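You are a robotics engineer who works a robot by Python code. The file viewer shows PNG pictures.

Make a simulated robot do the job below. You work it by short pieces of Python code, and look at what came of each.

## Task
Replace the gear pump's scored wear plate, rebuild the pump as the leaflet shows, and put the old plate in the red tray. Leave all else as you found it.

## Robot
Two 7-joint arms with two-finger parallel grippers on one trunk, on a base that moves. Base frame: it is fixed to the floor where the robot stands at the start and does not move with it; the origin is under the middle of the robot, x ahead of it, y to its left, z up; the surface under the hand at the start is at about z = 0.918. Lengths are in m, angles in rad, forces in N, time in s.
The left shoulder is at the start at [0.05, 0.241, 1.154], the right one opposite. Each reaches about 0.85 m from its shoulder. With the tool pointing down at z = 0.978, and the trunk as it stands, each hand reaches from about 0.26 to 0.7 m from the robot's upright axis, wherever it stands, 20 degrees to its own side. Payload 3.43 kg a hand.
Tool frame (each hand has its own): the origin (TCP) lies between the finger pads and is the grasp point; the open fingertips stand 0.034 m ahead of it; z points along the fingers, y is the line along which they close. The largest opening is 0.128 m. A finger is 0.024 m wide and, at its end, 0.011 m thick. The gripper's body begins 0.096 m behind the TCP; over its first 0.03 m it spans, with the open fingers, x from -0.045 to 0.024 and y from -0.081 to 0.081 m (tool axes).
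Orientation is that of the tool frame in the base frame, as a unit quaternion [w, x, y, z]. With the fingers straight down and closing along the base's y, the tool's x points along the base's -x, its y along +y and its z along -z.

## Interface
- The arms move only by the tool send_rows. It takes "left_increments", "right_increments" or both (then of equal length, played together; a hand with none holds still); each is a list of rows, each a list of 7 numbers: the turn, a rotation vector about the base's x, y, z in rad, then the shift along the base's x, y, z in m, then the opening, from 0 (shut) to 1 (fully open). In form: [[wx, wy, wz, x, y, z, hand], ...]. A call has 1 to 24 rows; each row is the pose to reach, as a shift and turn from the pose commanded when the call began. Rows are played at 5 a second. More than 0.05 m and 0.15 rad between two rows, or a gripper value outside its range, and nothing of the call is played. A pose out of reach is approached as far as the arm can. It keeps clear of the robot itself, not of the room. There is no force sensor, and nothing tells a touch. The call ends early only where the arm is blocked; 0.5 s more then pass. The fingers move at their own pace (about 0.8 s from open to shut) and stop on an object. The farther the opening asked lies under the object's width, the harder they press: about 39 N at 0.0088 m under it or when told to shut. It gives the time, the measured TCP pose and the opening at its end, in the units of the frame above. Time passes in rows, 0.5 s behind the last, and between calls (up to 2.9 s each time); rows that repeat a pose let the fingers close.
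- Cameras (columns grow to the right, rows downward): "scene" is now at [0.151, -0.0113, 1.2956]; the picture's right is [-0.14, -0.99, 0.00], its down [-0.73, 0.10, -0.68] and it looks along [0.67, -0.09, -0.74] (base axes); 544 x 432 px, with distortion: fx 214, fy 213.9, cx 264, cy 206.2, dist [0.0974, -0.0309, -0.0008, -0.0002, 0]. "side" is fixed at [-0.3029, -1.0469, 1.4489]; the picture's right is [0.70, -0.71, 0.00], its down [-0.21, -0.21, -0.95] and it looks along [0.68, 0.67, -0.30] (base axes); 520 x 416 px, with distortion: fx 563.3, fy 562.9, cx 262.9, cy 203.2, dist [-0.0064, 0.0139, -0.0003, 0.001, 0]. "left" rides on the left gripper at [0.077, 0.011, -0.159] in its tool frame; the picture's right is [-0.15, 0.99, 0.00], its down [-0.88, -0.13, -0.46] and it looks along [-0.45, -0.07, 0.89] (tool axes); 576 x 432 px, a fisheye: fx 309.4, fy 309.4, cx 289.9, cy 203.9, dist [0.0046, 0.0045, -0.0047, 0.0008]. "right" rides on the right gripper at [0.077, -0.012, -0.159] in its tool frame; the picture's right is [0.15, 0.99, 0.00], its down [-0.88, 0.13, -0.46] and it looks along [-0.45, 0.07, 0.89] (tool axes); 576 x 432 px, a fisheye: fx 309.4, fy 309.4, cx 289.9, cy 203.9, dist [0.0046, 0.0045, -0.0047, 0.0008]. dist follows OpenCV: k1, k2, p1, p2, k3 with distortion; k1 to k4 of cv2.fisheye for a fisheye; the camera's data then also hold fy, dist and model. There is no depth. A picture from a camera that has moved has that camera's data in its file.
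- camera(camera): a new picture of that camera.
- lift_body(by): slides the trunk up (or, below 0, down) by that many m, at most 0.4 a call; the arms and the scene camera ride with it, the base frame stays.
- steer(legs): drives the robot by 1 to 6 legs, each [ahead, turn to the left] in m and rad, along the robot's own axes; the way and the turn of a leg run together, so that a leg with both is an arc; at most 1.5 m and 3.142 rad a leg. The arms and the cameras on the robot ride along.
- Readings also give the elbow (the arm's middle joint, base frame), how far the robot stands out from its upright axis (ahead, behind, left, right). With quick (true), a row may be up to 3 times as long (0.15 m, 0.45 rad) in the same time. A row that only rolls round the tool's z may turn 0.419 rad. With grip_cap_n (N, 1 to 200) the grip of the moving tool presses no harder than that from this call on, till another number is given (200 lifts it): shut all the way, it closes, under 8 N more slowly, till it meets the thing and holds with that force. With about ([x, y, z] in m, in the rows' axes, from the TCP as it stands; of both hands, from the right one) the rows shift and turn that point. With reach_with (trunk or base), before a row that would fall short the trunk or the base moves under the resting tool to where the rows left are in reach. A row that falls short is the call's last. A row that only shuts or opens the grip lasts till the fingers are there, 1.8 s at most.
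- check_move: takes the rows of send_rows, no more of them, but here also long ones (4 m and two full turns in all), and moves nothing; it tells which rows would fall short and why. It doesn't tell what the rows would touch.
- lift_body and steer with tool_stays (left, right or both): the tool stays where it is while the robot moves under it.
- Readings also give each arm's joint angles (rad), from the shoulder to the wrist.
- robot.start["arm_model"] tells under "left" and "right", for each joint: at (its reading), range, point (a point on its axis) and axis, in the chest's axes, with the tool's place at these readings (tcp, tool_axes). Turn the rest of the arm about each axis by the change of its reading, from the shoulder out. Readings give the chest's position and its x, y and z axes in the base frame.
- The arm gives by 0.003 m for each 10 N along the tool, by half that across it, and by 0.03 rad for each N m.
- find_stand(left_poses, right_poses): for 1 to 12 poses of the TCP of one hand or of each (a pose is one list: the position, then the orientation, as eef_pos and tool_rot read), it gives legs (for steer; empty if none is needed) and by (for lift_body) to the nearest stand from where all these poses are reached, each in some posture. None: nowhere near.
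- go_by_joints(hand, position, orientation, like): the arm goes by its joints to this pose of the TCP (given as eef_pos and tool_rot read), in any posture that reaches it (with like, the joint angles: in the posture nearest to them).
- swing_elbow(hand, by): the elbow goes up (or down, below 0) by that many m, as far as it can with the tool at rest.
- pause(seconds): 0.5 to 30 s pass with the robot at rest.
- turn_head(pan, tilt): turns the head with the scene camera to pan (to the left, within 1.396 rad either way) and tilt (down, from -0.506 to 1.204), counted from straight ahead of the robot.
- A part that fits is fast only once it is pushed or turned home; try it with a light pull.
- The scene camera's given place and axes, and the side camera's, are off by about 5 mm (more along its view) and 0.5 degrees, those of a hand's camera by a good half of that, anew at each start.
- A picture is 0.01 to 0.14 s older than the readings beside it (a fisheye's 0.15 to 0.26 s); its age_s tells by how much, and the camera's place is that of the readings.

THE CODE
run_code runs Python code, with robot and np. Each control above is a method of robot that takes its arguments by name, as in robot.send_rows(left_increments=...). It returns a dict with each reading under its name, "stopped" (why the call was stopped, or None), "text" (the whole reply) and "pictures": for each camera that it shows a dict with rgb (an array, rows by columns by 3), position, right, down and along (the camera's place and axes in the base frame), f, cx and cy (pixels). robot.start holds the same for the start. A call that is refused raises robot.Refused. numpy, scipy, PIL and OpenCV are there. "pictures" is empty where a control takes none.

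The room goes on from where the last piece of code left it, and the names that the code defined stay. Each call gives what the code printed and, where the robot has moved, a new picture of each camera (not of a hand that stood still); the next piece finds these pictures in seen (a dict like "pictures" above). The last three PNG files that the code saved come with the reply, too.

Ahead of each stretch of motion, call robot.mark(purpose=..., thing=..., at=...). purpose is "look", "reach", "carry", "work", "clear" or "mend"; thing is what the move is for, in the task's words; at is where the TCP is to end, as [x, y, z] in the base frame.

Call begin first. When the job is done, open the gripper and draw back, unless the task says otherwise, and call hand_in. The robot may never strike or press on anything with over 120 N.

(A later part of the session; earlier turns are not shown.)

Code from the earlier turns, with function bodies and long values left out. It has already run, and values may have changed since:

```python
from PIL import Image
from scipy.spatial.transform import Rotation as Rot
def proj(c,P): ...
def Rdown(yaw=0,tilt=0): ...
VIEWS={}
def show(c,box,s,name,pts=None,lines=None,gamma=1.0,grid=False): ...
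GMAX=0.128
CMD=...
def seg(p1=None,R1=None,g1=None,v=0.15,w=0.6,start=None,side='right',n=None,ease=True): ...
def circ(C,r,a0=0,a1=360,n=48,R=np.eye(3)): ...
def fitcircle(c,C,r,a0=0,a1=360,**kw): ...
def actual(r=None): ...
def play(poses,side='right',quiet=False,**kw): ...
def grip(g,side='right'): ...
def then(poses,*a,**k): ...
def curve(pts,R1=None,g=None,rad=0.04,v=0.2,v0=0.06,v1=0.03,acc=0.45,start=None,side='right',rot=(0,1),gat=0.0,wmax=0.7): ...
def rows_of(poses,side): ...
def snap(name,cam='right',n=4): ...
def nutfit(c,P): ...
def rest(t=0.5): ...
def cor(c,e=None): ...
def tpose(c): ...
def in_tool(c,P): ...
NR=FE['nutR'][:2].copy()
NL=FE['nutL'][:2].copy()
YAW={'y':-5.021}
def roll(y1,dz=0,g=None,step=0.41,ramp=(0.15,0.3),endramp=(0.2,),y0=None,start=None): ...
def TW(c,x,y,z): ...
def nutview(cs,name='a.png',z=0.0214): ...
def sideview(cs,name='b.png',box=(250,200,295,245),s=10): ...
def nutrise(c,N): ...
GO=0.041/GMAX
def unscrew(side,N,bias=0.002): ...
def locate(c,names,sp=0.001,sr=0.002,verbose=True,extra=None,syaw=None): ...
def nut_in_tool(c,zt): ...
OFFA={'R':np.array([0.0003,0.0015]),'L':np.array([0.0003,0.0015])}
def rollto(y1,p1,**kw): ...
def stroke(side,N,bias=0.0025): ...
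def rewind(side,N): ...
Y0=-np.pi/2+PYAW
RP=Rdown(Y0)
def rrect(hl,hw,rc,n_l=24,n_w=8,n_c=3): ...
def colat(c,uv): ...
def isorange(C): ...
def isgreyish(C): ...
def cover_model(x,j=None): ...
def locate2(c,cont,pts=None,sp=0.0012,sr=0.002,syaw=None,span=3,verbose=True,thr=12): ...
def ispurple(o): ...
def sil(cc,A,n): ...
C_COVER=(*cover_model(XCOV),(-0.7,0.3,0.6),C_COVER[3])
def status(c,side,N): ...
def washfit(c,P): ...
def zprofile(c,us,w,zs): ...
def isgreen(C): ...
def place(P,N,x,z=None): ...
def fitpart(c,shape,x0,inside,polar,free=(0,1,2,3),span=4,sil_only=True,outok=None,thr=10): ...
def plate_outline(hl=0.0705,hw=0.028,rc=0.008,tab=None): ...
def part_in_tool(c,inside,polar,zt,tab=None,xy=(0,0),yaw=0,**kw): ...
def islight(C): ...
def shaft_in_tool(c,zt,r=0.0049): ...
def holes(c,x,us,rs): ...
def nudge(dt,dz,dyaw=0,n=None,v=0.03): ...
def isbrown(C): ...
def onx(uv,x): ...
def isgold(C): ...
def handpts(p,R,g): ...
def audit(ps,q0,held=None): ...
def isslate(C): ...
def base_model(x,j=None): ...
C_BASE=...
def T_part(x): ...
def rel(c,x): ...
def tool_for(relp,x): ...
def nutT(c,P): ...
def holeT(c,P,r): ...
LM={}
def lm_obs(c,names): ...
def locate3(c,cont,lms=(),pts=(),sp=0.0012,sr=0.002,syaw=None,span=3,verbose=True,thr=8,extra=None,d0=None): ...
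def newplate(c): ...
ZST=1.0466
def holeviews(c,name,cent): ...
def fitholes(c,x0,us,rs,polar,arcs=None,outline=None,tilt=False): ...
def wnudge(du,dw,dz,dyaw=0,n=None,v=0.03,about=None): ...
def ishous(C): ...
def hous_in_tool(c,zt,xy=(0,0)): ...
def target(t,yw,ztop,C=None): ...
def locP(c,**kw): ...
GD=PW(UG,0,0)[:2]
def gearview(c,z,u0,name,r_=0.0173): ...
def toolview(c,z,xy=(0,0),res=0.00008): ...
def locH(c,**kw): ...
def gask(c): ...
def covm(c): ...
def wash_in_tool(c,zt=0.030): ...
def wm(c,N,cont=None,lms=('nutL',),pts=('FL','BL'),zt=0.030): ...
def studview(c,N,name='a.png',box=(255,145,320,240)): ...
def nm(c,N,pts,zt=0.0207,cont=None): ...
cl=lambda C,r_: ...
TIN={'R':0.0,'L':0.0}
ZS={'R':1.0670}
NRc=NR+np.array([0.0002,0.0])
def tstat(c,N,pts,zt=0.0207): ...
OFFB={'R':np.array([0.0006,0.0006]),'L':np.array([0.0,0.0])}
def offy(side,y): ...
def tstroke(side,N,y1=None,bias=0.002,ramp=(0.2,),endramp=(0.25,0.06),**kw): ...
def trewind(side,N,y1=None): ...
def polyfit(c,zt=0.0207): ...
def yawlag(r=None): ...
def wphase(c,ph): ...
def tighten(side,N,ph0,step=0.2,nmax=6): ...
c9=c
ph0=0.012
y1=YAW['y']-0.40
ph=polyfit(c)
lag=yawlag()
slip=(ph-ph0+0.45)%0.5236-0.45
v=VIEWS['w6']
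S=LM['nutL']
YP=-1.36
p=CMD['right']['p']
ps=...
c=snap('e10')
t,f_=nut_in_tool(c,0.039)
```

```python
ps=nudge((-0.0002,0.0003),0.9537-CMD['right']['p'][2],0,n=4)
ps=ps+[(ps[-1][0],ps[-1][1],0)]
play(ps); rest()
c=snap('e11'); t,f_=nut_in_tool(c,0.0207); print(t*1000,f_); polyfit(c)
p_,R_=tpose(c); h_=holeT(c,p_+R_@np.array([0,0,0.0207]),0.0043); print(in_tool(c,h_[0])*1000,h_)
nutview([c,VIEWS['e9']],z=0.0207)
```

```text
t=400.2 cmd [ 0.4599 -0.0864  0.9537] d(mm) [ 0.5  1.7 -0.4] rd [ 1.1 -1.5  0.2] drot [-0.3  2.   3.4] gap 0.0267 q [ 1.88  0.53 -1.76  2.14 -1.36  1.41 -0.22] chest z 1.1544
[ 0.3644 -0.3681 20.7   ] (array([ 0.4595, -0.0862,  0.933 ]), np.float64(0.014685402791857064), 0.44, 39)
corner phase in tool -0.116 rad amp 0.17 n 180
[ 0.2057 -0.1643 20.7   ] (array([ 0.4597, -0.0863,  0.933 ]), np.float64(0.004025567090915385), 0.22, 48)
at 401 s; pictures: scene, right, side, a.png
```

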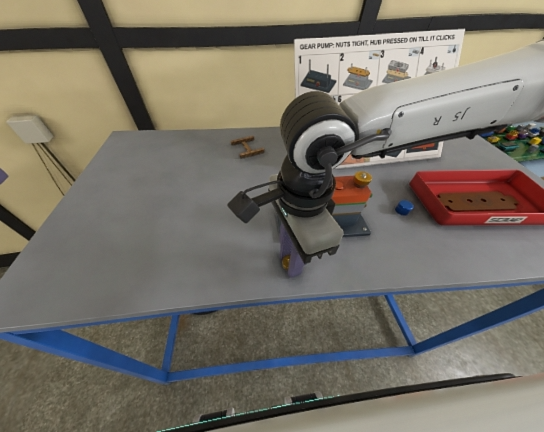

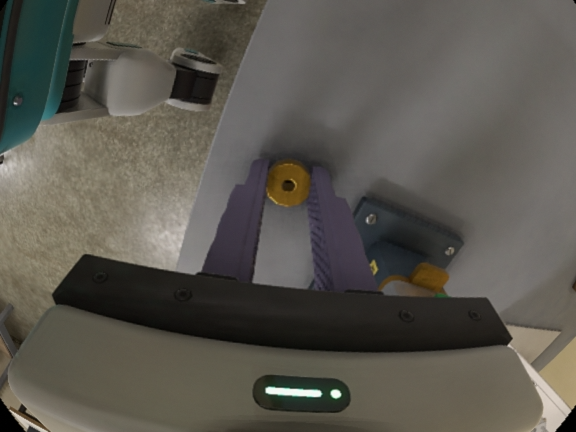

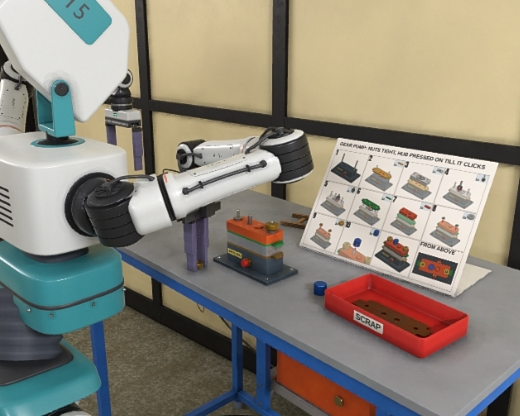

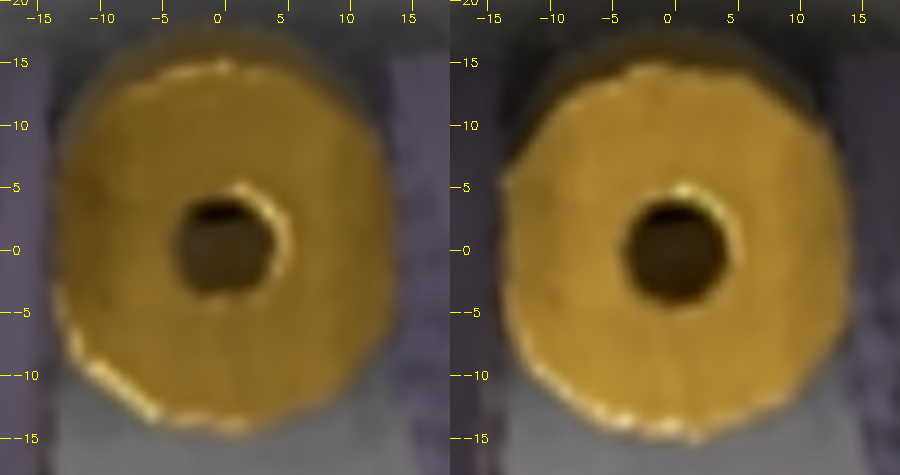

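```python
tN=np.array([0.0003,-0.0001,0.0207]); YB=0.739; YA=YB-7*np.pi/4
RB=Rdown(YB); pT=np.r_[NL+[0.0002,0.0],ZST+0.004+0.015]-RB@tN; print(pT)
robot.mark(purpose='carry',thing='left nut',at=[pT[0],pT[1],1.067])
p=CMD['right']['p']
ps=curve([[p[0],p[1],1.11],[pT[0],pT[1],1.115],pT],R1=RB,rad=[0.05,0.022],v=0.2,v1=0.02,rot=(0.06,0.95),wmax=0.72)
print(len(ps),[np.round(q[0],3).tolist() for q in ps])
play(ps); YAW['y']=YB; rest()
c=snap('l1'); e=nm(c,NL,('FL','FR'))
cc=cor(c); cl=lambda C,r_:proj(cc,circ(np.array(C),r_,n=40)[0][list(range(40))+[0]])
L=[cl(np.r_[NL,1.026],0.011),cl(np.r_[NR,1.0416],0.015),cl(np.r_[NR,ZST],0.003),cl(np.r_[GD[:2],1.044],0.004)]
show(c,(160,10,380,230),5,'a.png',gamma=0.8,lines=L,pts=np.vstack([x[1] for x in locate3.E]))
```

```text
[ 0.5617 -0.1191  1.0863]
17 [[0.46, -0.086, 0.974], [0.46, -0.086, 0.998], [0.46, -0.086, 1.015], [0.46, -0.086, 1.031], [0.46, -0.086, 1.045], [0.46, -0.086, 1.059], [0.461, -0.087, 1.072], [0.464, -0.088, 1.085], [0.47, -0.09, 1.096], [0.479, -0.093, 1.104], [0.491, -0.096, 1.11], [0.504, -0.1, 1.112], [0.518, -0.105, 1.113], [0.534, -0.11, 1.114], [0.553, -0.116, 1.112], [0.562, -0.119, 1.096], [0.562, -0.119, 1.086]]
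t=404.5 cmd [ 0.5617 -0.1191  1.0863] d(mm) [-0.9 -2.7 -0.7] rd [ 0.8 -0.4  0.7] drot [0.3 2.5 3.3] gap 0.0267 q [ 1.91  0.53 -1.48  1.66 -1.25  1.8  -2.7 ] chest z 1.1542
pose-cmd [-0.1 -1.7  0.6  1.6  3.4 -3.7] sd [0.3 0.3 0.3 1.7 2.  1.3] n [5, 29] res [ 0.1  0.   0.1 -0. ]
hole in tool [ 0.25  0.06 20.7 ] (np.float64(0.003946578747881379), 0.22, 48) rim [ 0.8   0.12 20.7 ] (np.float64(0.014531149449059153), 0.45, 18)
nut top - stud tip [-0.05 -1.54 19.64]
at 405 s; pictures: scene, right, side, a.png
```

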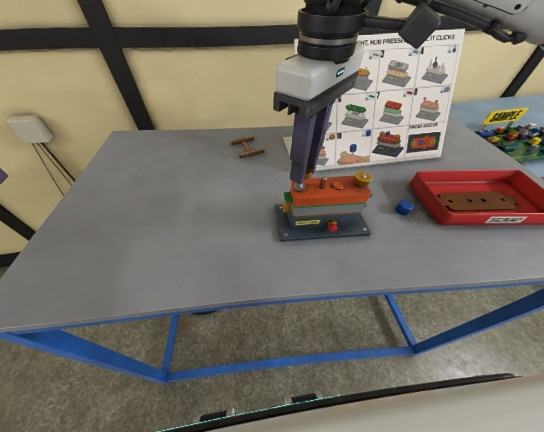

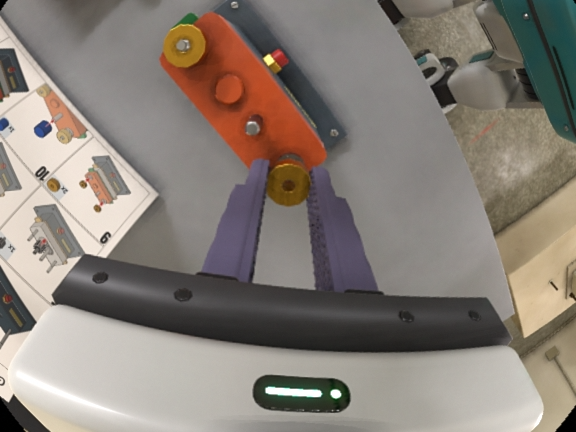

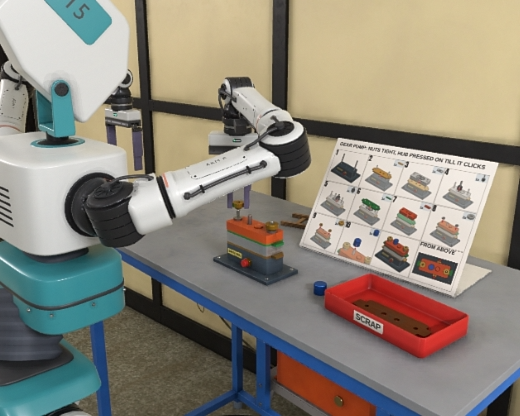

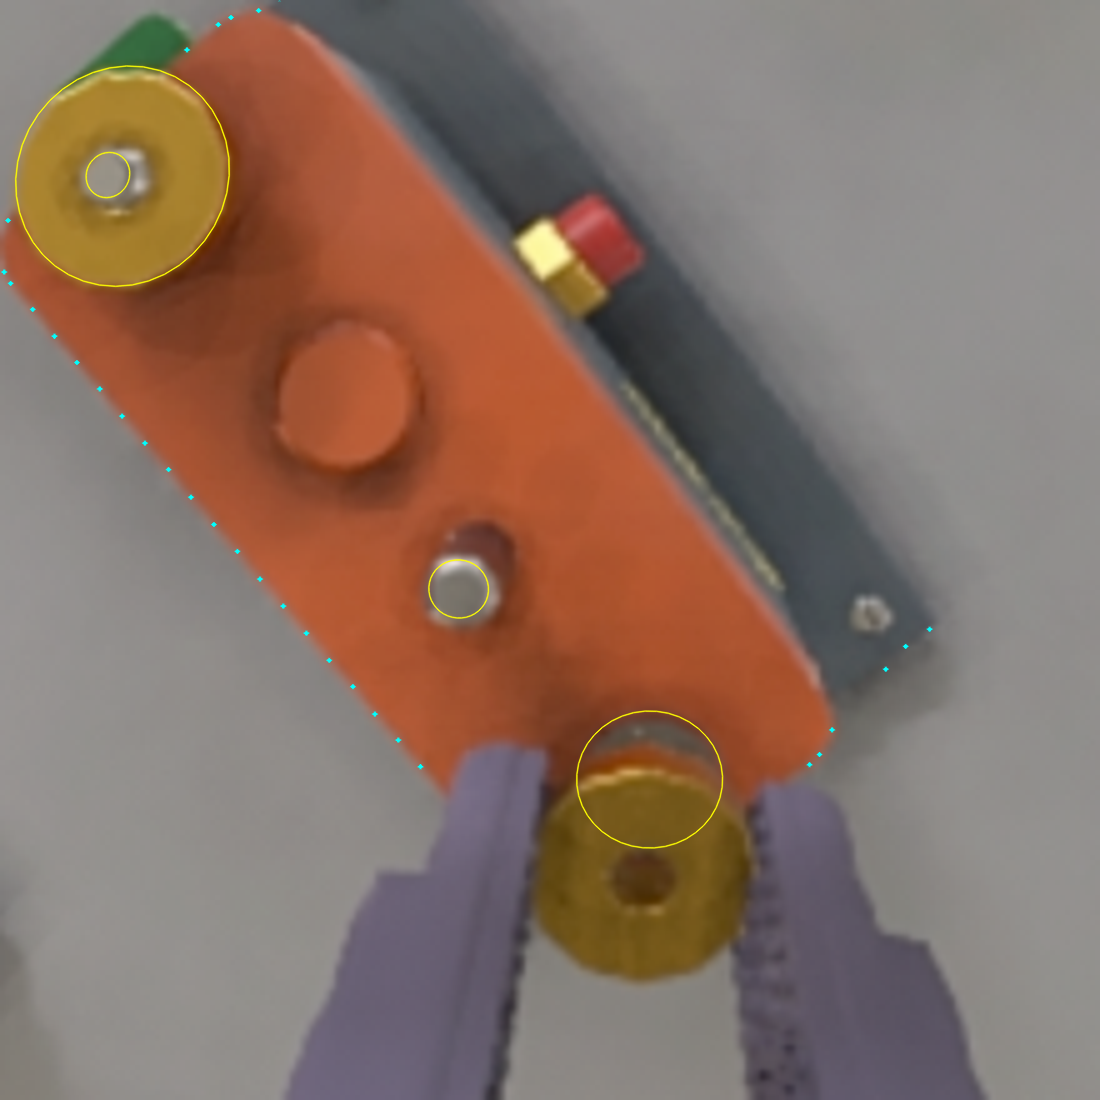

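```python
v=VIEWS['n45']; d=locate3(v,[C_BASE,C_COVER],lms=(),pts=('FL','FR'),syaw=0.02); p_,R_=tpose(v); h_=holeT(v,p_+R_@np.array([0,0,0.0195]),0.0043); print('ref n45',((h_[0]-np.r_[NL,ZST])*1000).round(2))
p=CMD['right']['p']
play(seg(p+[0.0,0.0011,-0.0018],n=1)); rest()
c=snap('l2'); e=nm(c,NL,('FL','FR'))
```

```text
pose-cmd [ -0.   -0.4  -0.4   0.7   2.8 -58.9] sd [0.2 0.2 0.3 1.5 1.9 1.3] n [3, 35] res [ 0.  -0.2  0.1  0. ]
ref n45 [0.47 0.2  2.56]
t=405.4 cmd [ 0.5617 -0.118   1.0845] d(mm) [-0.1 -1.5 -0.3] rd [1.  0.4 0.3] drot [0.7 3.1 3.3] gap 0.0267 q [ 1.91  0.53 -1.48  1.66 -1.25  1.8  -2.7 ] chest z 1.1542
pose-cmd [ 0.  -1.8  0.3  1.3  4.2 -3.4] sd [0.3 0.3 0.3 1.7 2.1 1.3] n [2, 30] res [ 0.1 -0.   0.2  0. ]
hole in tool [ 0.19  0.08 20.7 ] (np.float64(0.003923305266971305), 0.27, 48) rim [ 0.79  0.14 20.7 ] (np.float64(0.01455237260706173), 0.46, 18)
nut top - stud tip [ 0.12 -0.42 17.5 ]
at 406 s; pictures: scene, side
```

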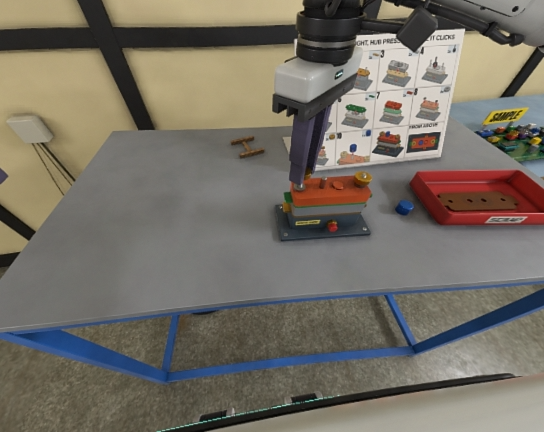

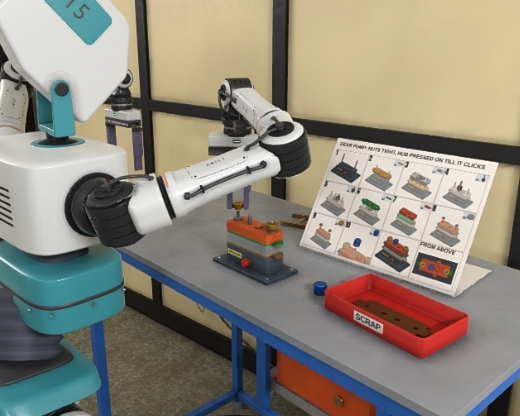

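```python
p=CMD['right']['p']
ps=seg(p+[0.0001,0.0003,-0.0015],n=1); ps=then(ps,ps[-1][0]+[0,0,-0.0075],n=4,ease=False)
play(ps); rest()
c=snap('l3'); e=nm(c,NL,('FL','FR'))
nutview([c],z=0.0207)
```

```text
t=407.2 cmd [ 0.5618 -0.1177  1.0755] d(mm) [-0.4 -1.4 -0.7] rd [ 0.7  0.6 -0.9] drot [1.1 2.5 1.8] gap 0.0267 q [ 1.89  0.53 -1.49  1.67 -1.26  1.78 -2.69] chest z 1.1542
pose-cmd [ 0.5 -1.  -0.5  1.8  2.7 -2.7] sd [0.2 0.3 0.3 1.7 1.9 1.3] n [1, 30] res [ 0.  -0.1  0.2  0.1]
hole in tool [ 0.3   0.02 20.7 ] (np.float64(0.003981448993184962), 0.18, 48) rim [ 0.8  0.1 20.7] (np.float64(0.014548593571002189), 0.46, 18)
nut top - stud tip [0.65 0.53 7.68]
at 408 s; pictures: scene, right, side, a.png
```

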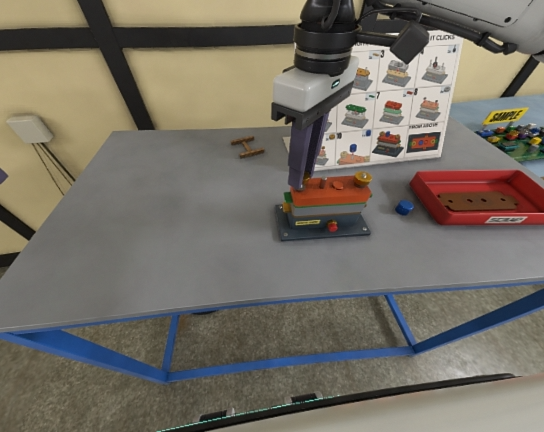

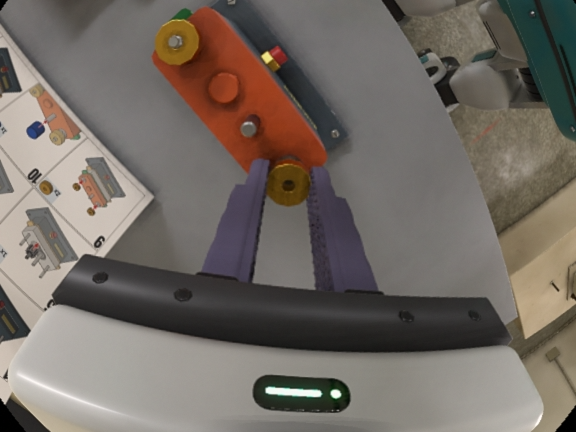

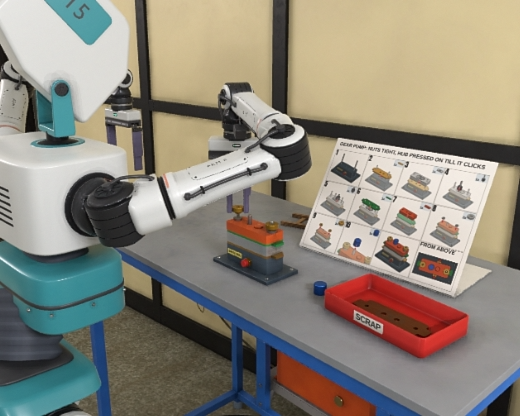

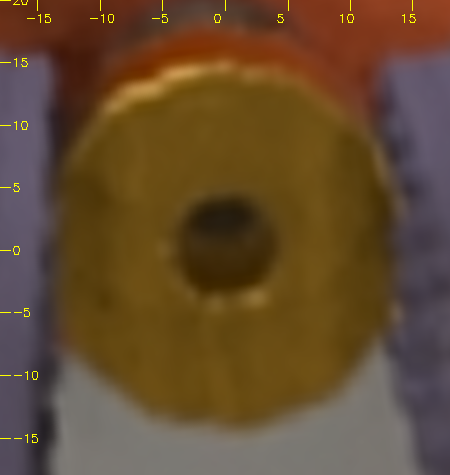

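```python
NLc=NL.copy(); OFFB['L']=np.array([0.0001,0.0009]); OFFA['L']=np.array([0.0,0.0014]); ZS['L']=1.0670; TIN['L']=0.0
p=CMD['right']['p']
play(seg([p[0]-0.0002,p[1]-0.0003,1.0646],n=4,ease=False))
c=snap('l4',n=3); tstat(c,NLc,('FL',)); l4=c
robot.mark(purpose='work',thing='left nut',at=[NLc[0],NLc[1],1.061])
c=tstroke('L',NLc); polyfit(c); tstat(c,NLc,()); d1=c
nutview([l4,d1],z=0.0207)
```

```text
t=408.7 cmd [ 0.5616 -0.118   1.0646] d(mm) [-1.7 -0.3  4.1] rd [ 0.3 -0.   3.6] drot [-0.   2.3  1.8] gap 0.0267 q [ 1.88  0.53 -1.49  1.69 -1.27  1.77 -2.69] chest z 1.1544
hand-cmd [ 0.1 -1.   3.6  1.2  1.7 -2.2] hand z 1.0682 rd z 1.0682 rim in tool [ 0.76  0.1  20.7 ] r 14.61 top above tight 5.4 gap 0.0267
t=412.3 cmd [ 0.5614 -0.1179  1.0639] d(mm) [ 1.1 -1.   2.8] rd [-1.1  0.9  1.8] drot [-0.4  0.1  2.9] gap 0.0267 q [ 2.43  0.38 -2.23  1.69 -0.8   1.31  2.54] chest z 1.1531
corner phase in tool -0.073 rad amp 0.16 n 135
hand-cmd [ 0.4  0.   2.1 -0.2  1.  25.3] hand z 1.0660 rd z 1.0657 rim in tool [ 0.73  0.62 20.7 ] r 14.51 top above tight 5.4 gap 0.0267
at 412 s; pictures: scene, right, side, a.png
```

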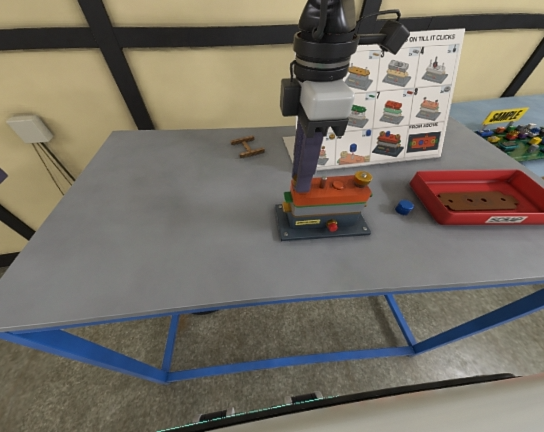

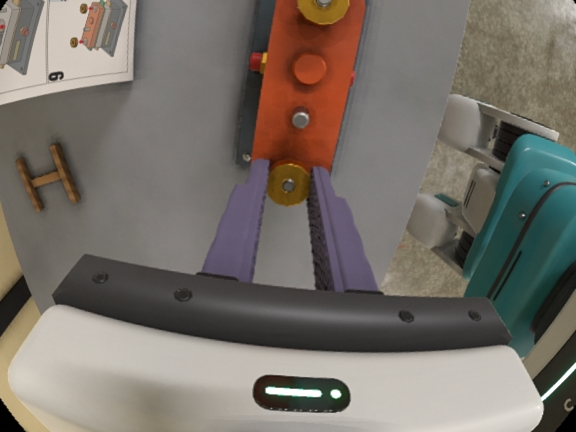

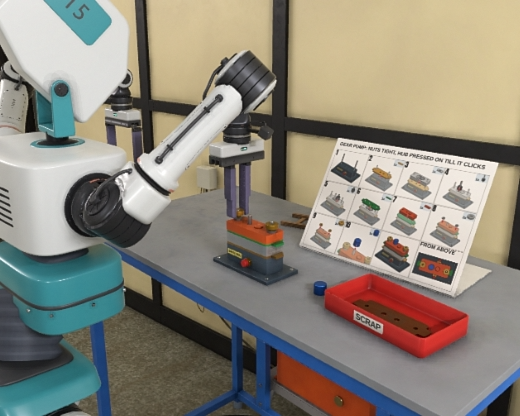

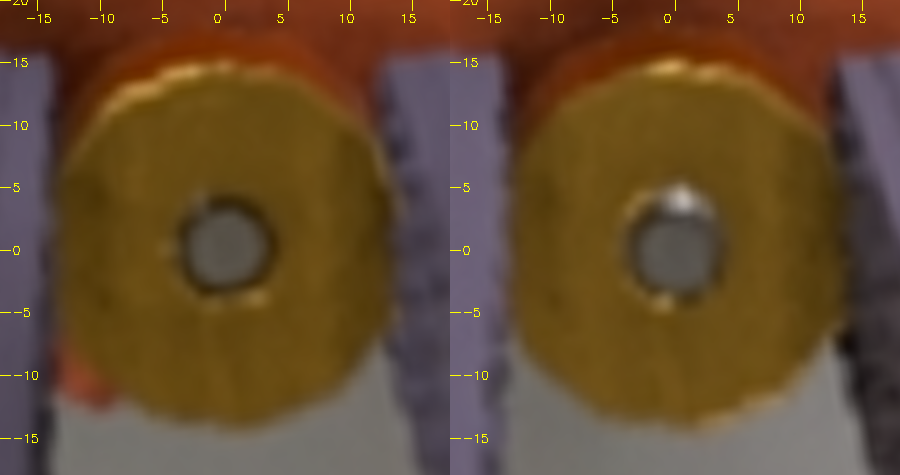

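```python
cs=[d1]
for i in range(2):
    trewind('L',NLc); cg=snap('t%d'%len(VIEWS),n=2); tstat(cg,NLc,('FL',)); polyfit(cg)
    c=tstroke('L',NLc); polyfit(c); tstat(c,NLc,()); cs.append(c)
nutview(cs,z=0.0207)
```

```text
hand-cmd [-1.1 -1.7  0.4  0.6  1.6  3.3] hand z 1.0663 rd z 1.0651 rim in tool [-0.78  0.11 20.7 ] r 14.20 top above tight 2.9 gap 0.027
corner phase in tool 0.177 rad amp 0.07 n 145
t=420.5 cmd [ 0.5614 -0.1179  1.0628] d(mm) [ 0.2 -3.2  2.1] rd [-0.9  0.   2.8] drot [-6.1  0.5  1.3] gap 0.027 q [ 2.4   0.4  -2.2   1.7  -0.83  1.32  2.56] chest z 1.1552
corner phase in tool 0.109 rad amp 0.16 n 159
hand-cmd [ 0.5  0.5  2.1 -0.4 -0.5 39.1] hand z 1.0649 rd z 1.0656 rim in tool [-1.64  0.69 20.7 ] r 14.79 top above tight 10.5 gap 0.027
hand-cmd [-0.9 -1.4  0.9  0.8  1.8 -0.9] hand z 1.0657 rd z 1.0661 rim in tool [-0.97 -0.05 20.7 ] r 14.74 top above tight 3.7 gap 0.027
corner phase in tool -0.109 rad amp 0.20 n 141
t=429.1 cmd [ 0.5614 -0.1179  1.0617] d(mm) [ 0.4 -3.7  3.3] rd [0.4 0.3 3.5] drot [-3.3  0.2 -4.8] gap 0.027 q [ 2.4   0.4  -2.21  1.7  -0.83  1.32  2.57] chest z 1.1549
corner phase in tool -0.082 rad amp 0.19 n 147
hand-cmd [ 0.4  0.2  2.3 -0.3  0.  13.1] hand z 1.0640 rd z 1.0652 rim in tool [-0.51  0.56 20.7 ] r 14.25 top above tight 6.6 gap 0.027
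at 429 s; pictures: scene, side, a.png
```

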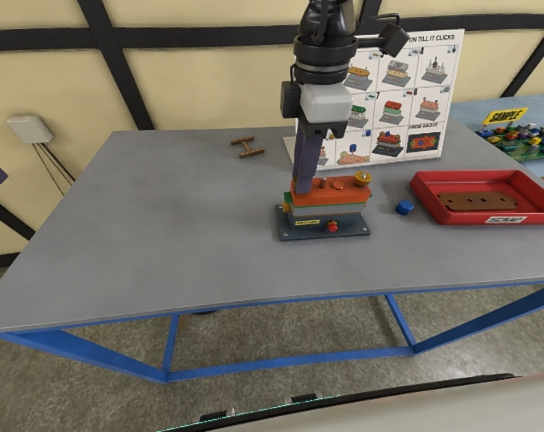

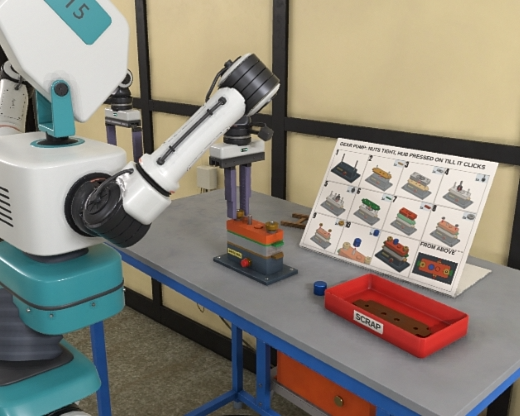

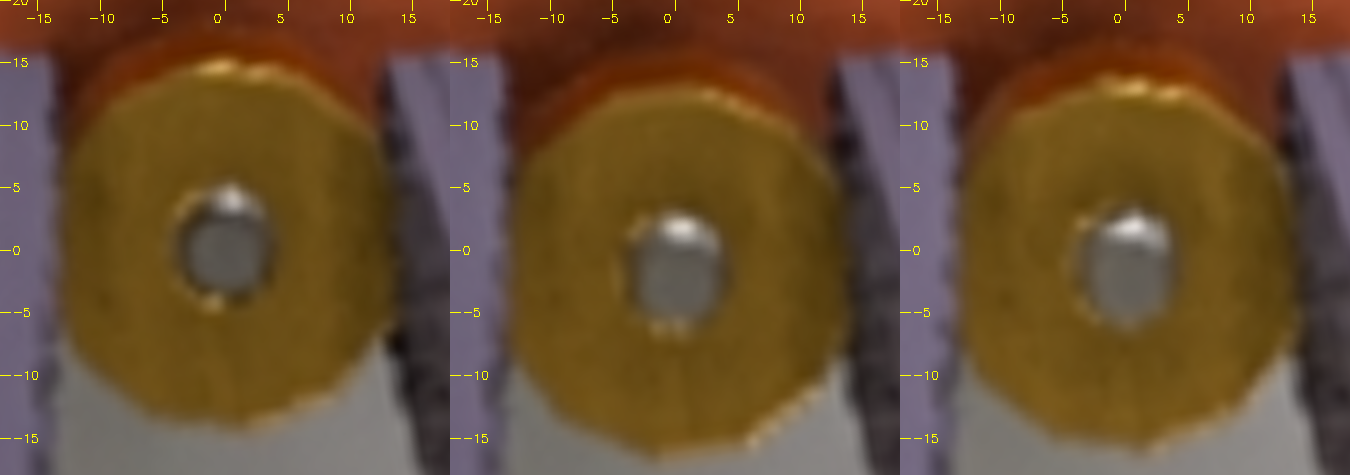

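```python
OFFB['L']=np.array([0.0007,0.0015])
trewind('L',NLc); cg=snap('t%d'%len(VIEWS),n=2); tstat(cg,NLc,('FL',)); polyfit(cg)
c=tstroke('L',NLc); polyfit(c); d4=c
trewind('L',NLc); cg=snap('t%d'%len(VIEWS),n=2); tstat(cg,NLc,('FL',)); ph0=polyfit(cg)
c=tstroke('L',NLc,YB-3.55,bias=0.0015,endramp=(0.25,0.2,0.15)); ph=polyfit(c); print('turns %.3f'%(TIN['L']/2/np.pi),'slip %.3f'%((ph-ph0+0.42)%0.5236-0.42),yawlag()); d5=c
nutview([d4,cg,d5],z=0.0207)
```

```text
hand-cmd [-0.9 -1.2  0.7  0.9  1.1 -0.6] hand z 1.0644 rd z 1.0648 rim in tool [-0.35  0.01 20.7 ] r 14.76 top above tight 3.3 gap 0.0269
corner phase in tool 0.154 rad amp 0.18 n 141
t=437.4 cmd [ 0.5614 -0.1179  1.0606] d(mm) [ 1.  -1.3  2.5] rd [ 1.1 -0.2  3.1] drot [-1.9  1.2  2.9] gap 0.0269 q [ 2.38  0.41 -2.18  1.7  -0.85  1.33  2.58] chest z 1.1545
corner phase in tool 0.128 rad amp 0.20 n 155
hand-cmd [-0.1 -1.3  0.7 -0.2  0.   0.9] hand z 1.0633 rd z 1.0639 rim in tool [ 0.44 -0.06 20.7 ] r 14.72 top above tight 1.4 gap 0.0269
corner phase in tool -0.101 rad amp 0.19 n 145
t=445.0 cmd [ 0.5616 -0.1179  1.0604] d(mm) [1.5 1.3 3.3] rd [ 0.5 -0.4  1.9] drot [-0.9  3.6  4. ] gap 0.027 q [ 2.15  0.51 -1.86  1.7  -1.07  1.53  0.76] chest z 1.1531
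corner phase in tool -0.116 rad amp 0.18 n 180
turns 4.065 slip -0.015 (np.float64(0.003954799232506521), np.float64(0.0010202724448115407))
at 445 s; pictures: scene, right, side, a.png
```

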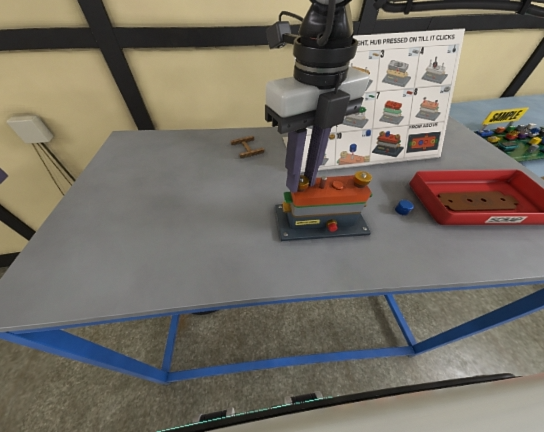

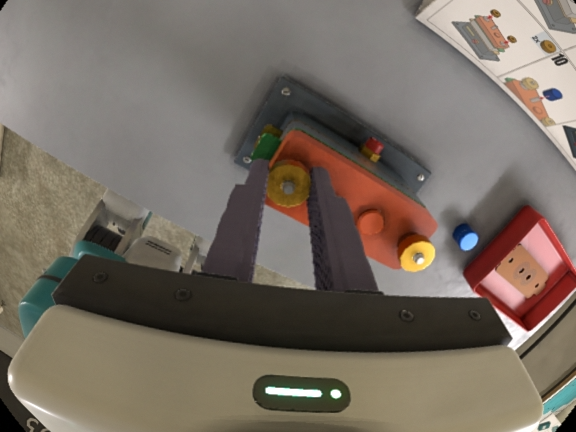

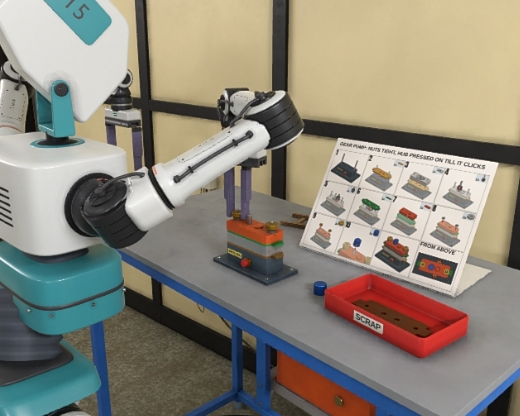

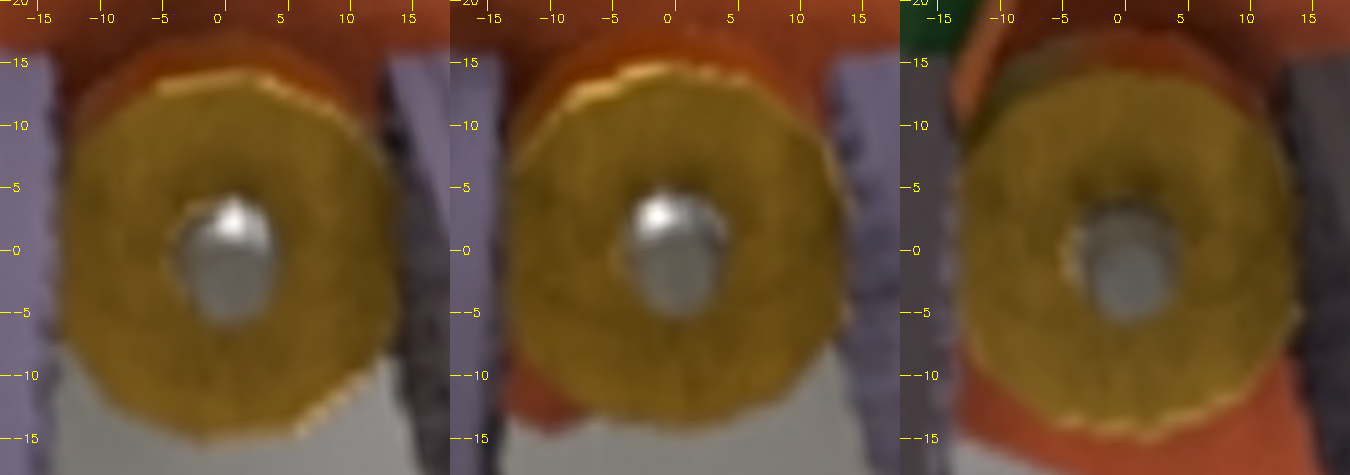

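```python
def tighten(side,N,ph0,step=0.35,nmax=5):
    for i in range(nmax):
        c=tstroke(side,N,YAW['y']-step,bias=0.0012); ph=polyfit(c); lag=yawlag(); slip=(ph-ph0+0.44)%0.5236-0.44; ph0=ph
        print('   turns %.3f slip %.3f lag %.3f %.3f'%(TIN[side]/2/np.pi,slip,*lag),'world %.3f'%((YAW['y']+lag[0]-ph)%0.5236))
        if slip<-0.12: break
    return c,ph
c,ph=tighten('L',NLc,-0.116,nmax=5)
nutview([d5,c],z=0.0207); print(YAW)
```

```text
t=445.7 cmd [ 0.5616 -0.1179  1.0606] d(mm) [0.9 0.5 1.8] rd [ 0.7 -0.3  1.6] drot [-0.1  3.  20.7] gap 0.0269 q [ 2.19  0.5  -1.92  1.7  -1.04  1.49  1.08] chest z 1.155
corner phase in tool -0.096 rad amp 0.22 n 174
   turns 4.121 slip 0.020 lag 0.021 0.015 world 0.097
t=446.5 cmd [ 0.5615 -0.1179  1.0606] d(mm) [ 1.5 -0.8  2.3] rd [ 0.5 -0.2  1.2] drot [ 0.8 -0.3 22.2] gap 0.0282 q [ 2.23  0.49 -1.96  1.7  -1.01  1.46  1.42] chest z 1.1549
corner phase in tool -0.228 rad amp 0.13 n 159
   turns 4.176 slip -0.132 lag 0.022 0.020 world 0.405
{'y': -3.511}
at 446 s; pictures: scene, right, side, a.png
```

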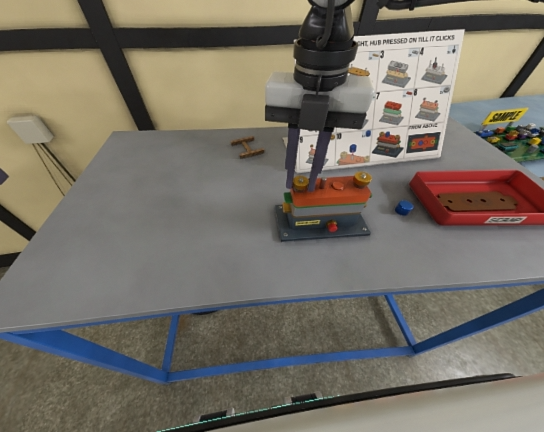

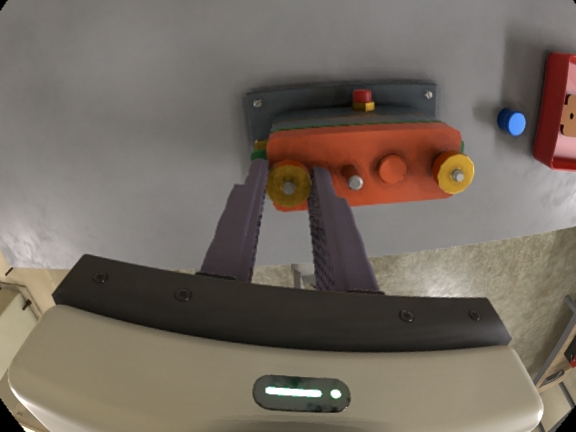

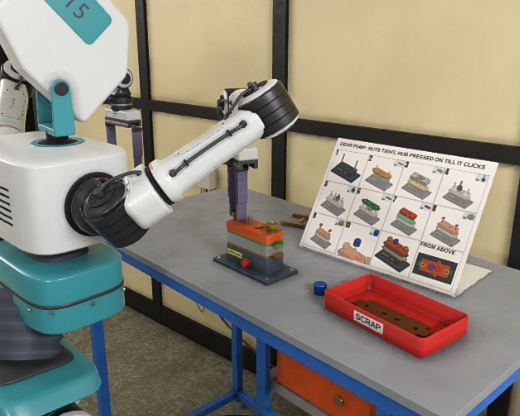

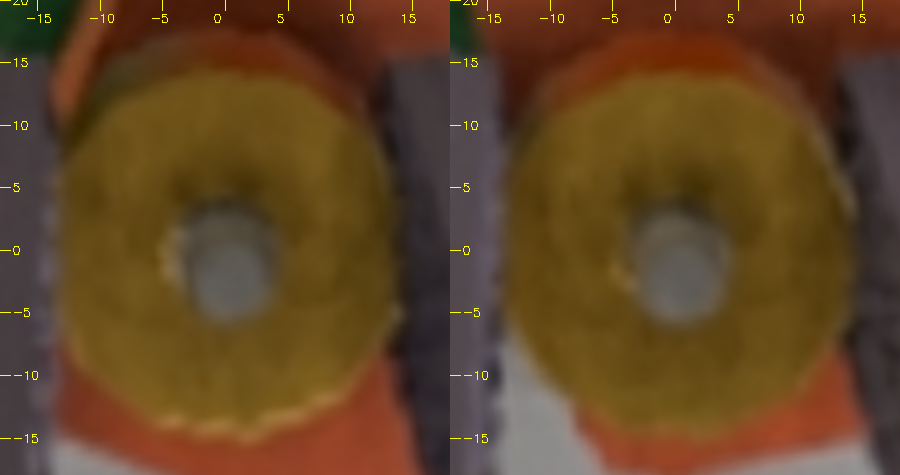

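```python
d6=c; p=CMD['right']['p']; y0=YAW['y']
ps=[(p,Rdown(y0-s),0) for s in (0.2,0.42,0.6,0.68,0.76,0.84)]
play(ps); YAW['y']=y0-0.84; TIN['L']+=0.84
c=snap('t%d'%len(VIEWS),n=4); ph=polyfit(c); lag=yawlag()
print('lag %.3f %.3f'%lag,'world %.3f'%((YAW['y']+lag[0]-ph)%0.5236))
nutview([d6,c],z=0.0207); d7=c
```

```text
t=448.1 cmd [ 0.5615 -0.1179  1.0606] d(mm) [-0.4 -1.6  0.4] rd [-0.9 -0.1  0. ] drot [ 3.6  2.8 15.3] gap 0.0284 q [ 2.33  0.44 -2.11  1.7  -0.91  1.37  2.2 ] chest z 1.1536
corner phase in tool -0.087 rad amp 0.18 n 164
lag 0.015 0.010 world 0.464
at 448 s; pictures: scene, right, side, a.png
```

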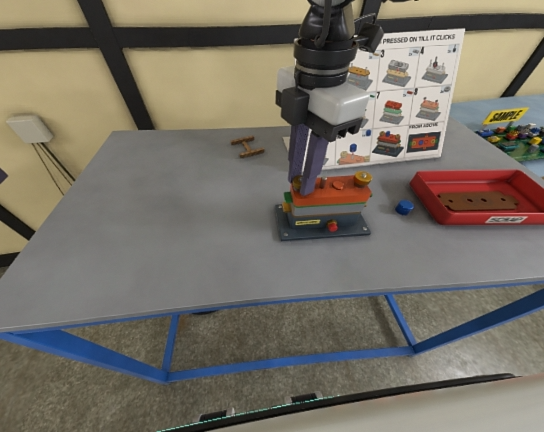

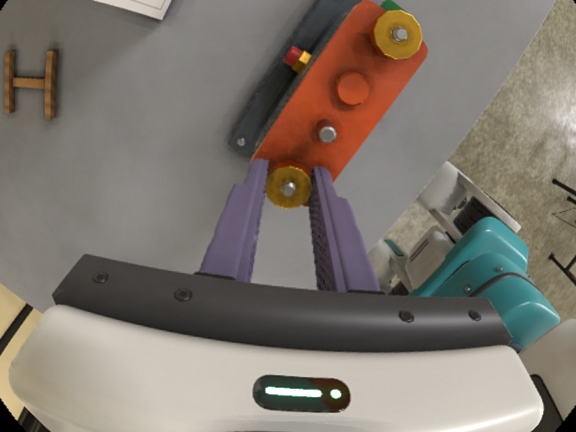

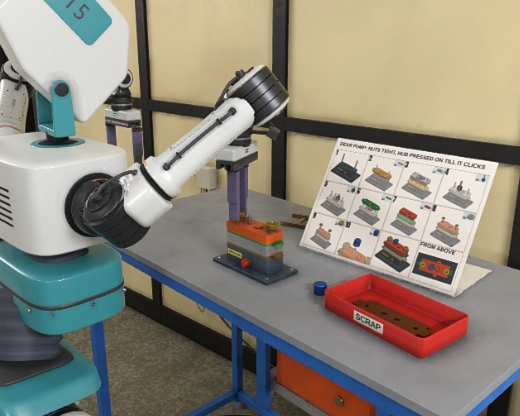

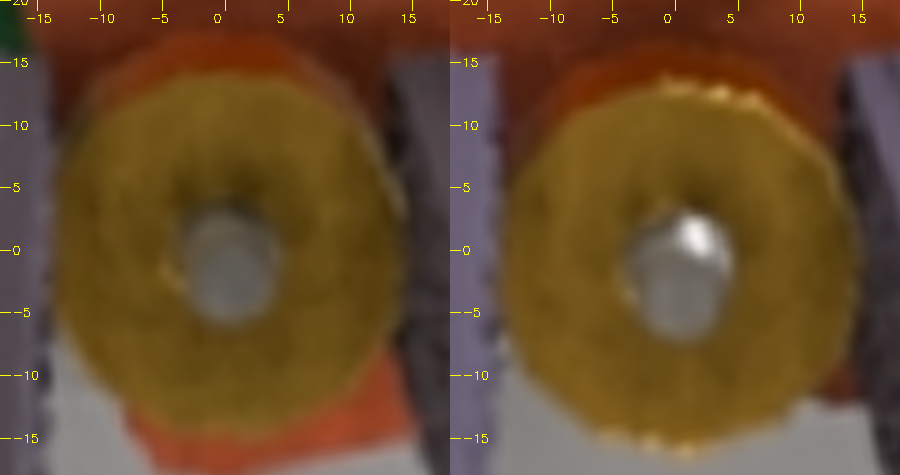

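```python
p=CMD['right']['p']
play(seg([p[0],p[1],1.0655],n=2,ease=False))
c=snap('t%d'%len(VIEWS),n=3); ph=polyfit(c); lag=yawlag(); print('world %.3f'%((YAW['y']+lag[0]-ph)%0.5236)); tstat(c,NLc,('BL',))
for k in ('v5','v6','v7','v8','v9','v9b','v10'):
    v=VIEWS[k]; print(k,v.get('cmd',[None])[0],v['rd']['right_finger_gap'])
Image.fromarray(np.hstack([VIEWS[k]['rgb'][:300,130:450] for k in ('v5','v6','v7','v8','v9','v10')])).save('a.png')
```

```text
t=448.8 cmd [ 0.5615 -0.1179  1.0655] d(mm) [-0.4 -1.6 -4.6] rd [-0.9 -0.1 -4.9] drot [ 3.5  3.8 11.5] gap 0.0284 q [ 2.33  0.44 -2.11  1.7  -0.91  1.37  2.2 ] chest z 1.153
corner phase in tool -0.091 rad amp 0.19 n 160
world 0.464
hand-cmd [ -1.1  -1.6  -0.4  -0.5   0.4 -17.3] hand z 1.0651 rd z 1.0606 rim in tool [-1.09  0.41 20.7 ] r 14.67 top above tight 6.0 gap 0.0284
v5 [ 0.5584 -0.1619  1.064 ] 0.0268
v6 [ 0.5584 -0.1619  1.1   ] 0.0268
v7 [ 0.56  -0.372  0.953] 0.0268
v8 [ 0.56  -0.372  0.953] 0.0431
v9 [ 0.5547 -0.2355  1.088 ] 0.0431
v9b [ 0.5547 -0.2355  1.088 ] 0.0431
v10 [ 0.5547 -0.2355  1.088 ] 0.0431
at 449 s; pictures: scene, side, a.png
```

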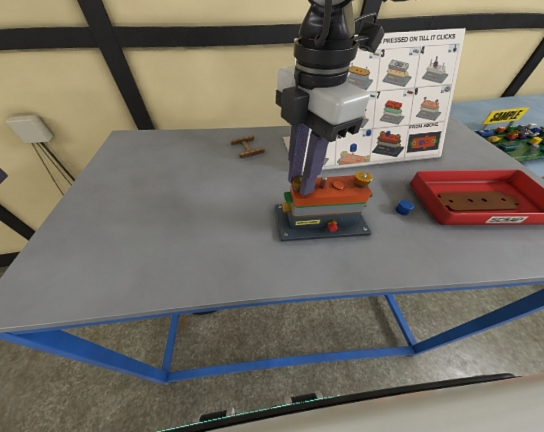

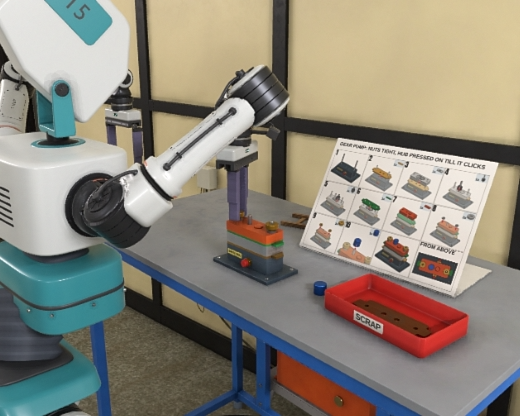

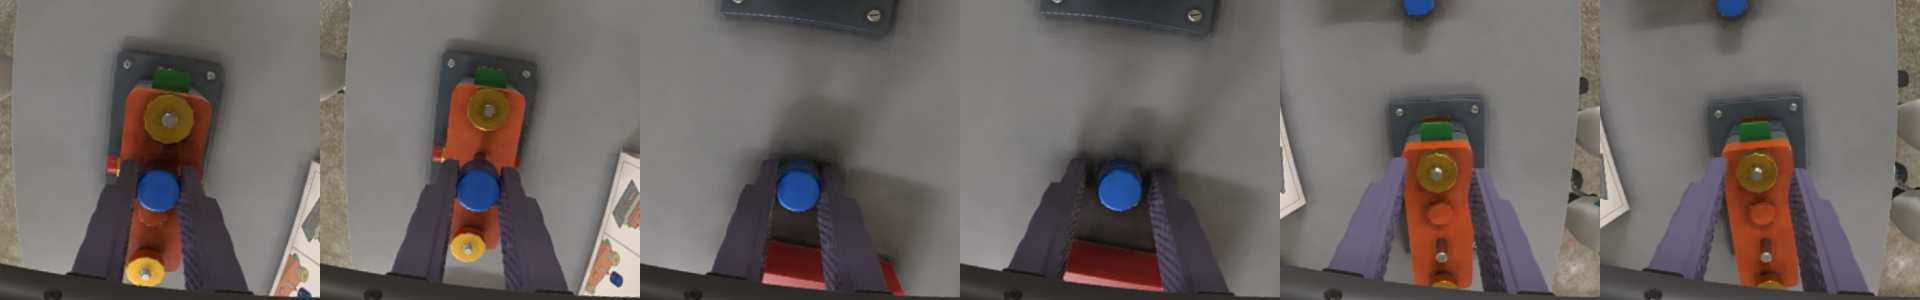

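```python
robot.mark(purpose='clear',thing='left nut',at=[0.5615,-0.1179,1.105])
play(grip(GO),quiet=True)
cL=snap('t%d'%len(VIEWS),n=4)
def hubfit(c,P):
    f_=fitcircle(c,P,0.0135,polar=(0.3,-0.3,-1),span=4); return fitcircle(c,f_[0],0.0135,polar=(0.3,-0.3,-1),span=2)
for k in ('v8','e1','e9'): print(k,hubfit(VIEWS[k],np.array([0.561,-0.372,0.9385])))
S=np.array([0.561,-0.372,0.9385]); GH=0.043/GMAX
robot.mark(purpose='reach',thing='hub',at=[S[0],S[1],0.9535])
p=CMD['right']['p']
ps=curve([[p[0],p[1],1.118],[S[0],S[1],1.105],[S[0],S[1],0.978]],R1=RP,g=GH,rad=[0.022,0.06],v=0.22,rot=(0.05,0.88),wmax=0.72)
print(len(ps),[np.round(q[0],3).tolist() for q in ps], Rot.from_matrix(RP@CMD['right']['R'].T).as_rotvec())
print(robot.check_move(right_increments=rows_of(ps[:24],'right'))['text'][:300])
```

```text
v8 (array([ 0.5612, -0.3733,  0.9385]), np.float64(0.013334356740476016), 0.25, 45)
e1 (array([ 0.562 , -0.3729,  0.9385]), np.float64(0.013639785050704225), 0.5, 48)
e9 (array([ 0.562 , -0.3736,  0.9385]), np.float64(0.013878343360136281), 0.39, 48)
23 [[0.562, -0.118, 1.086], [0.562, -0.123, 1.112], [0.561, -0.143, 1.117], [0.561, -0.162, 1.116], [0.561, -0.179, 1.115], [0.561, -0.194, 1.114], [0.561, -0.209, 1.113], [0.561, -0.224, 1.113], [0.561, -0.238, 1.112], [0.561, -0.252, 1.111], [0.561, -0.266, 1.11], [0.561, -0.279, 1.11], [0.561, -0.293, 1.109], [0.561, -0.308, 1.108], [0.561, -0.322, 1.107], [0.561, -0.337, 1.103], [0.561, -0.351, 1.096], [0.561, -0.363, 1.083], [0.561, -0.37, 1.064], [0.561, -0.372, 1.04], [0.561, -0.372, 1.01], [0.561, -0.372, 0.989], [0.561, -0.372, 0.978]] [0.     0.     2.7331]
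every row is in reach
at 450 s; pictures: scene, right, side
```

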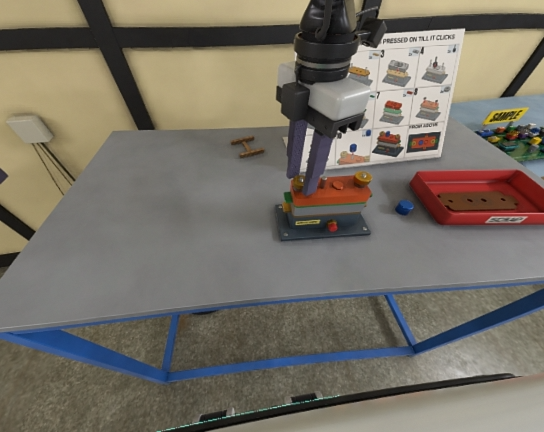

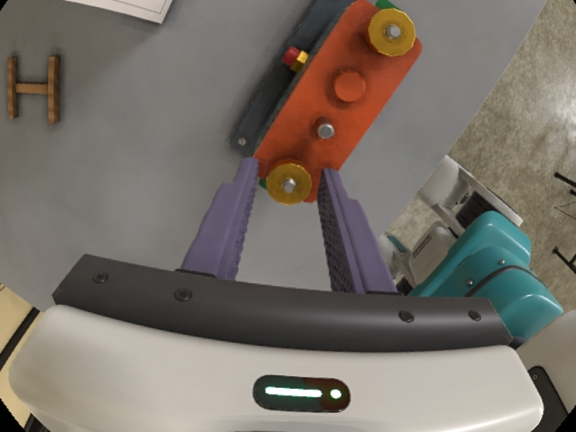

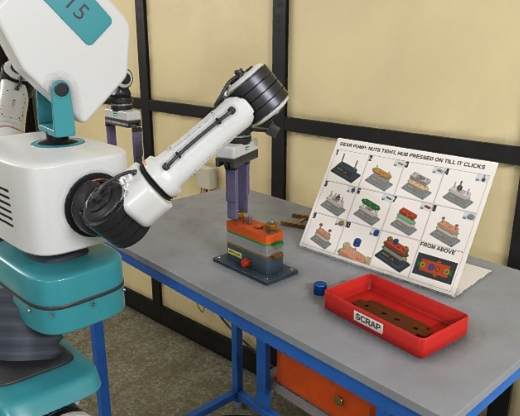

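```python
S=np.array([0.5616,-0.3731,0.9385])
ps=curve([[p[0],p[1],1.118],[S[0],S[1],1.105],[S[0],S[1],0.978]],R1=RP,g=GH,rad=[0.022,0.06],v=0.22,rot=(0.05,0.88),wmax=0.72)
play(ps); YAW['y']=Y0; rest()
c=snap('b0'); f_=hubfit(c,S); t=in_tool(c,f_[0]); print(f_,t*1000)
nutview([c],z=0.0395)
```

```text
t=454.8 cmd [ 0.5616 -0.3731  0.978 ] d(mm) [-1.4  1.6 -2.1] rd [ 0.4 -0.2  0.2] drot [-2.  -1.9  5.4] gap 0.0432 q [ 2.03  1.18 -1.96  1.79 -1.4   1.57 -0.95] chest z 1.1549
(array([ 0.5622, -0.3732,  0.9385]), np.float64(0.013459046998361382), 0.3, 47) [-0.0884  0.5645 39.5   ]
at 455 s; pictures: scene, right, side, a.png
```

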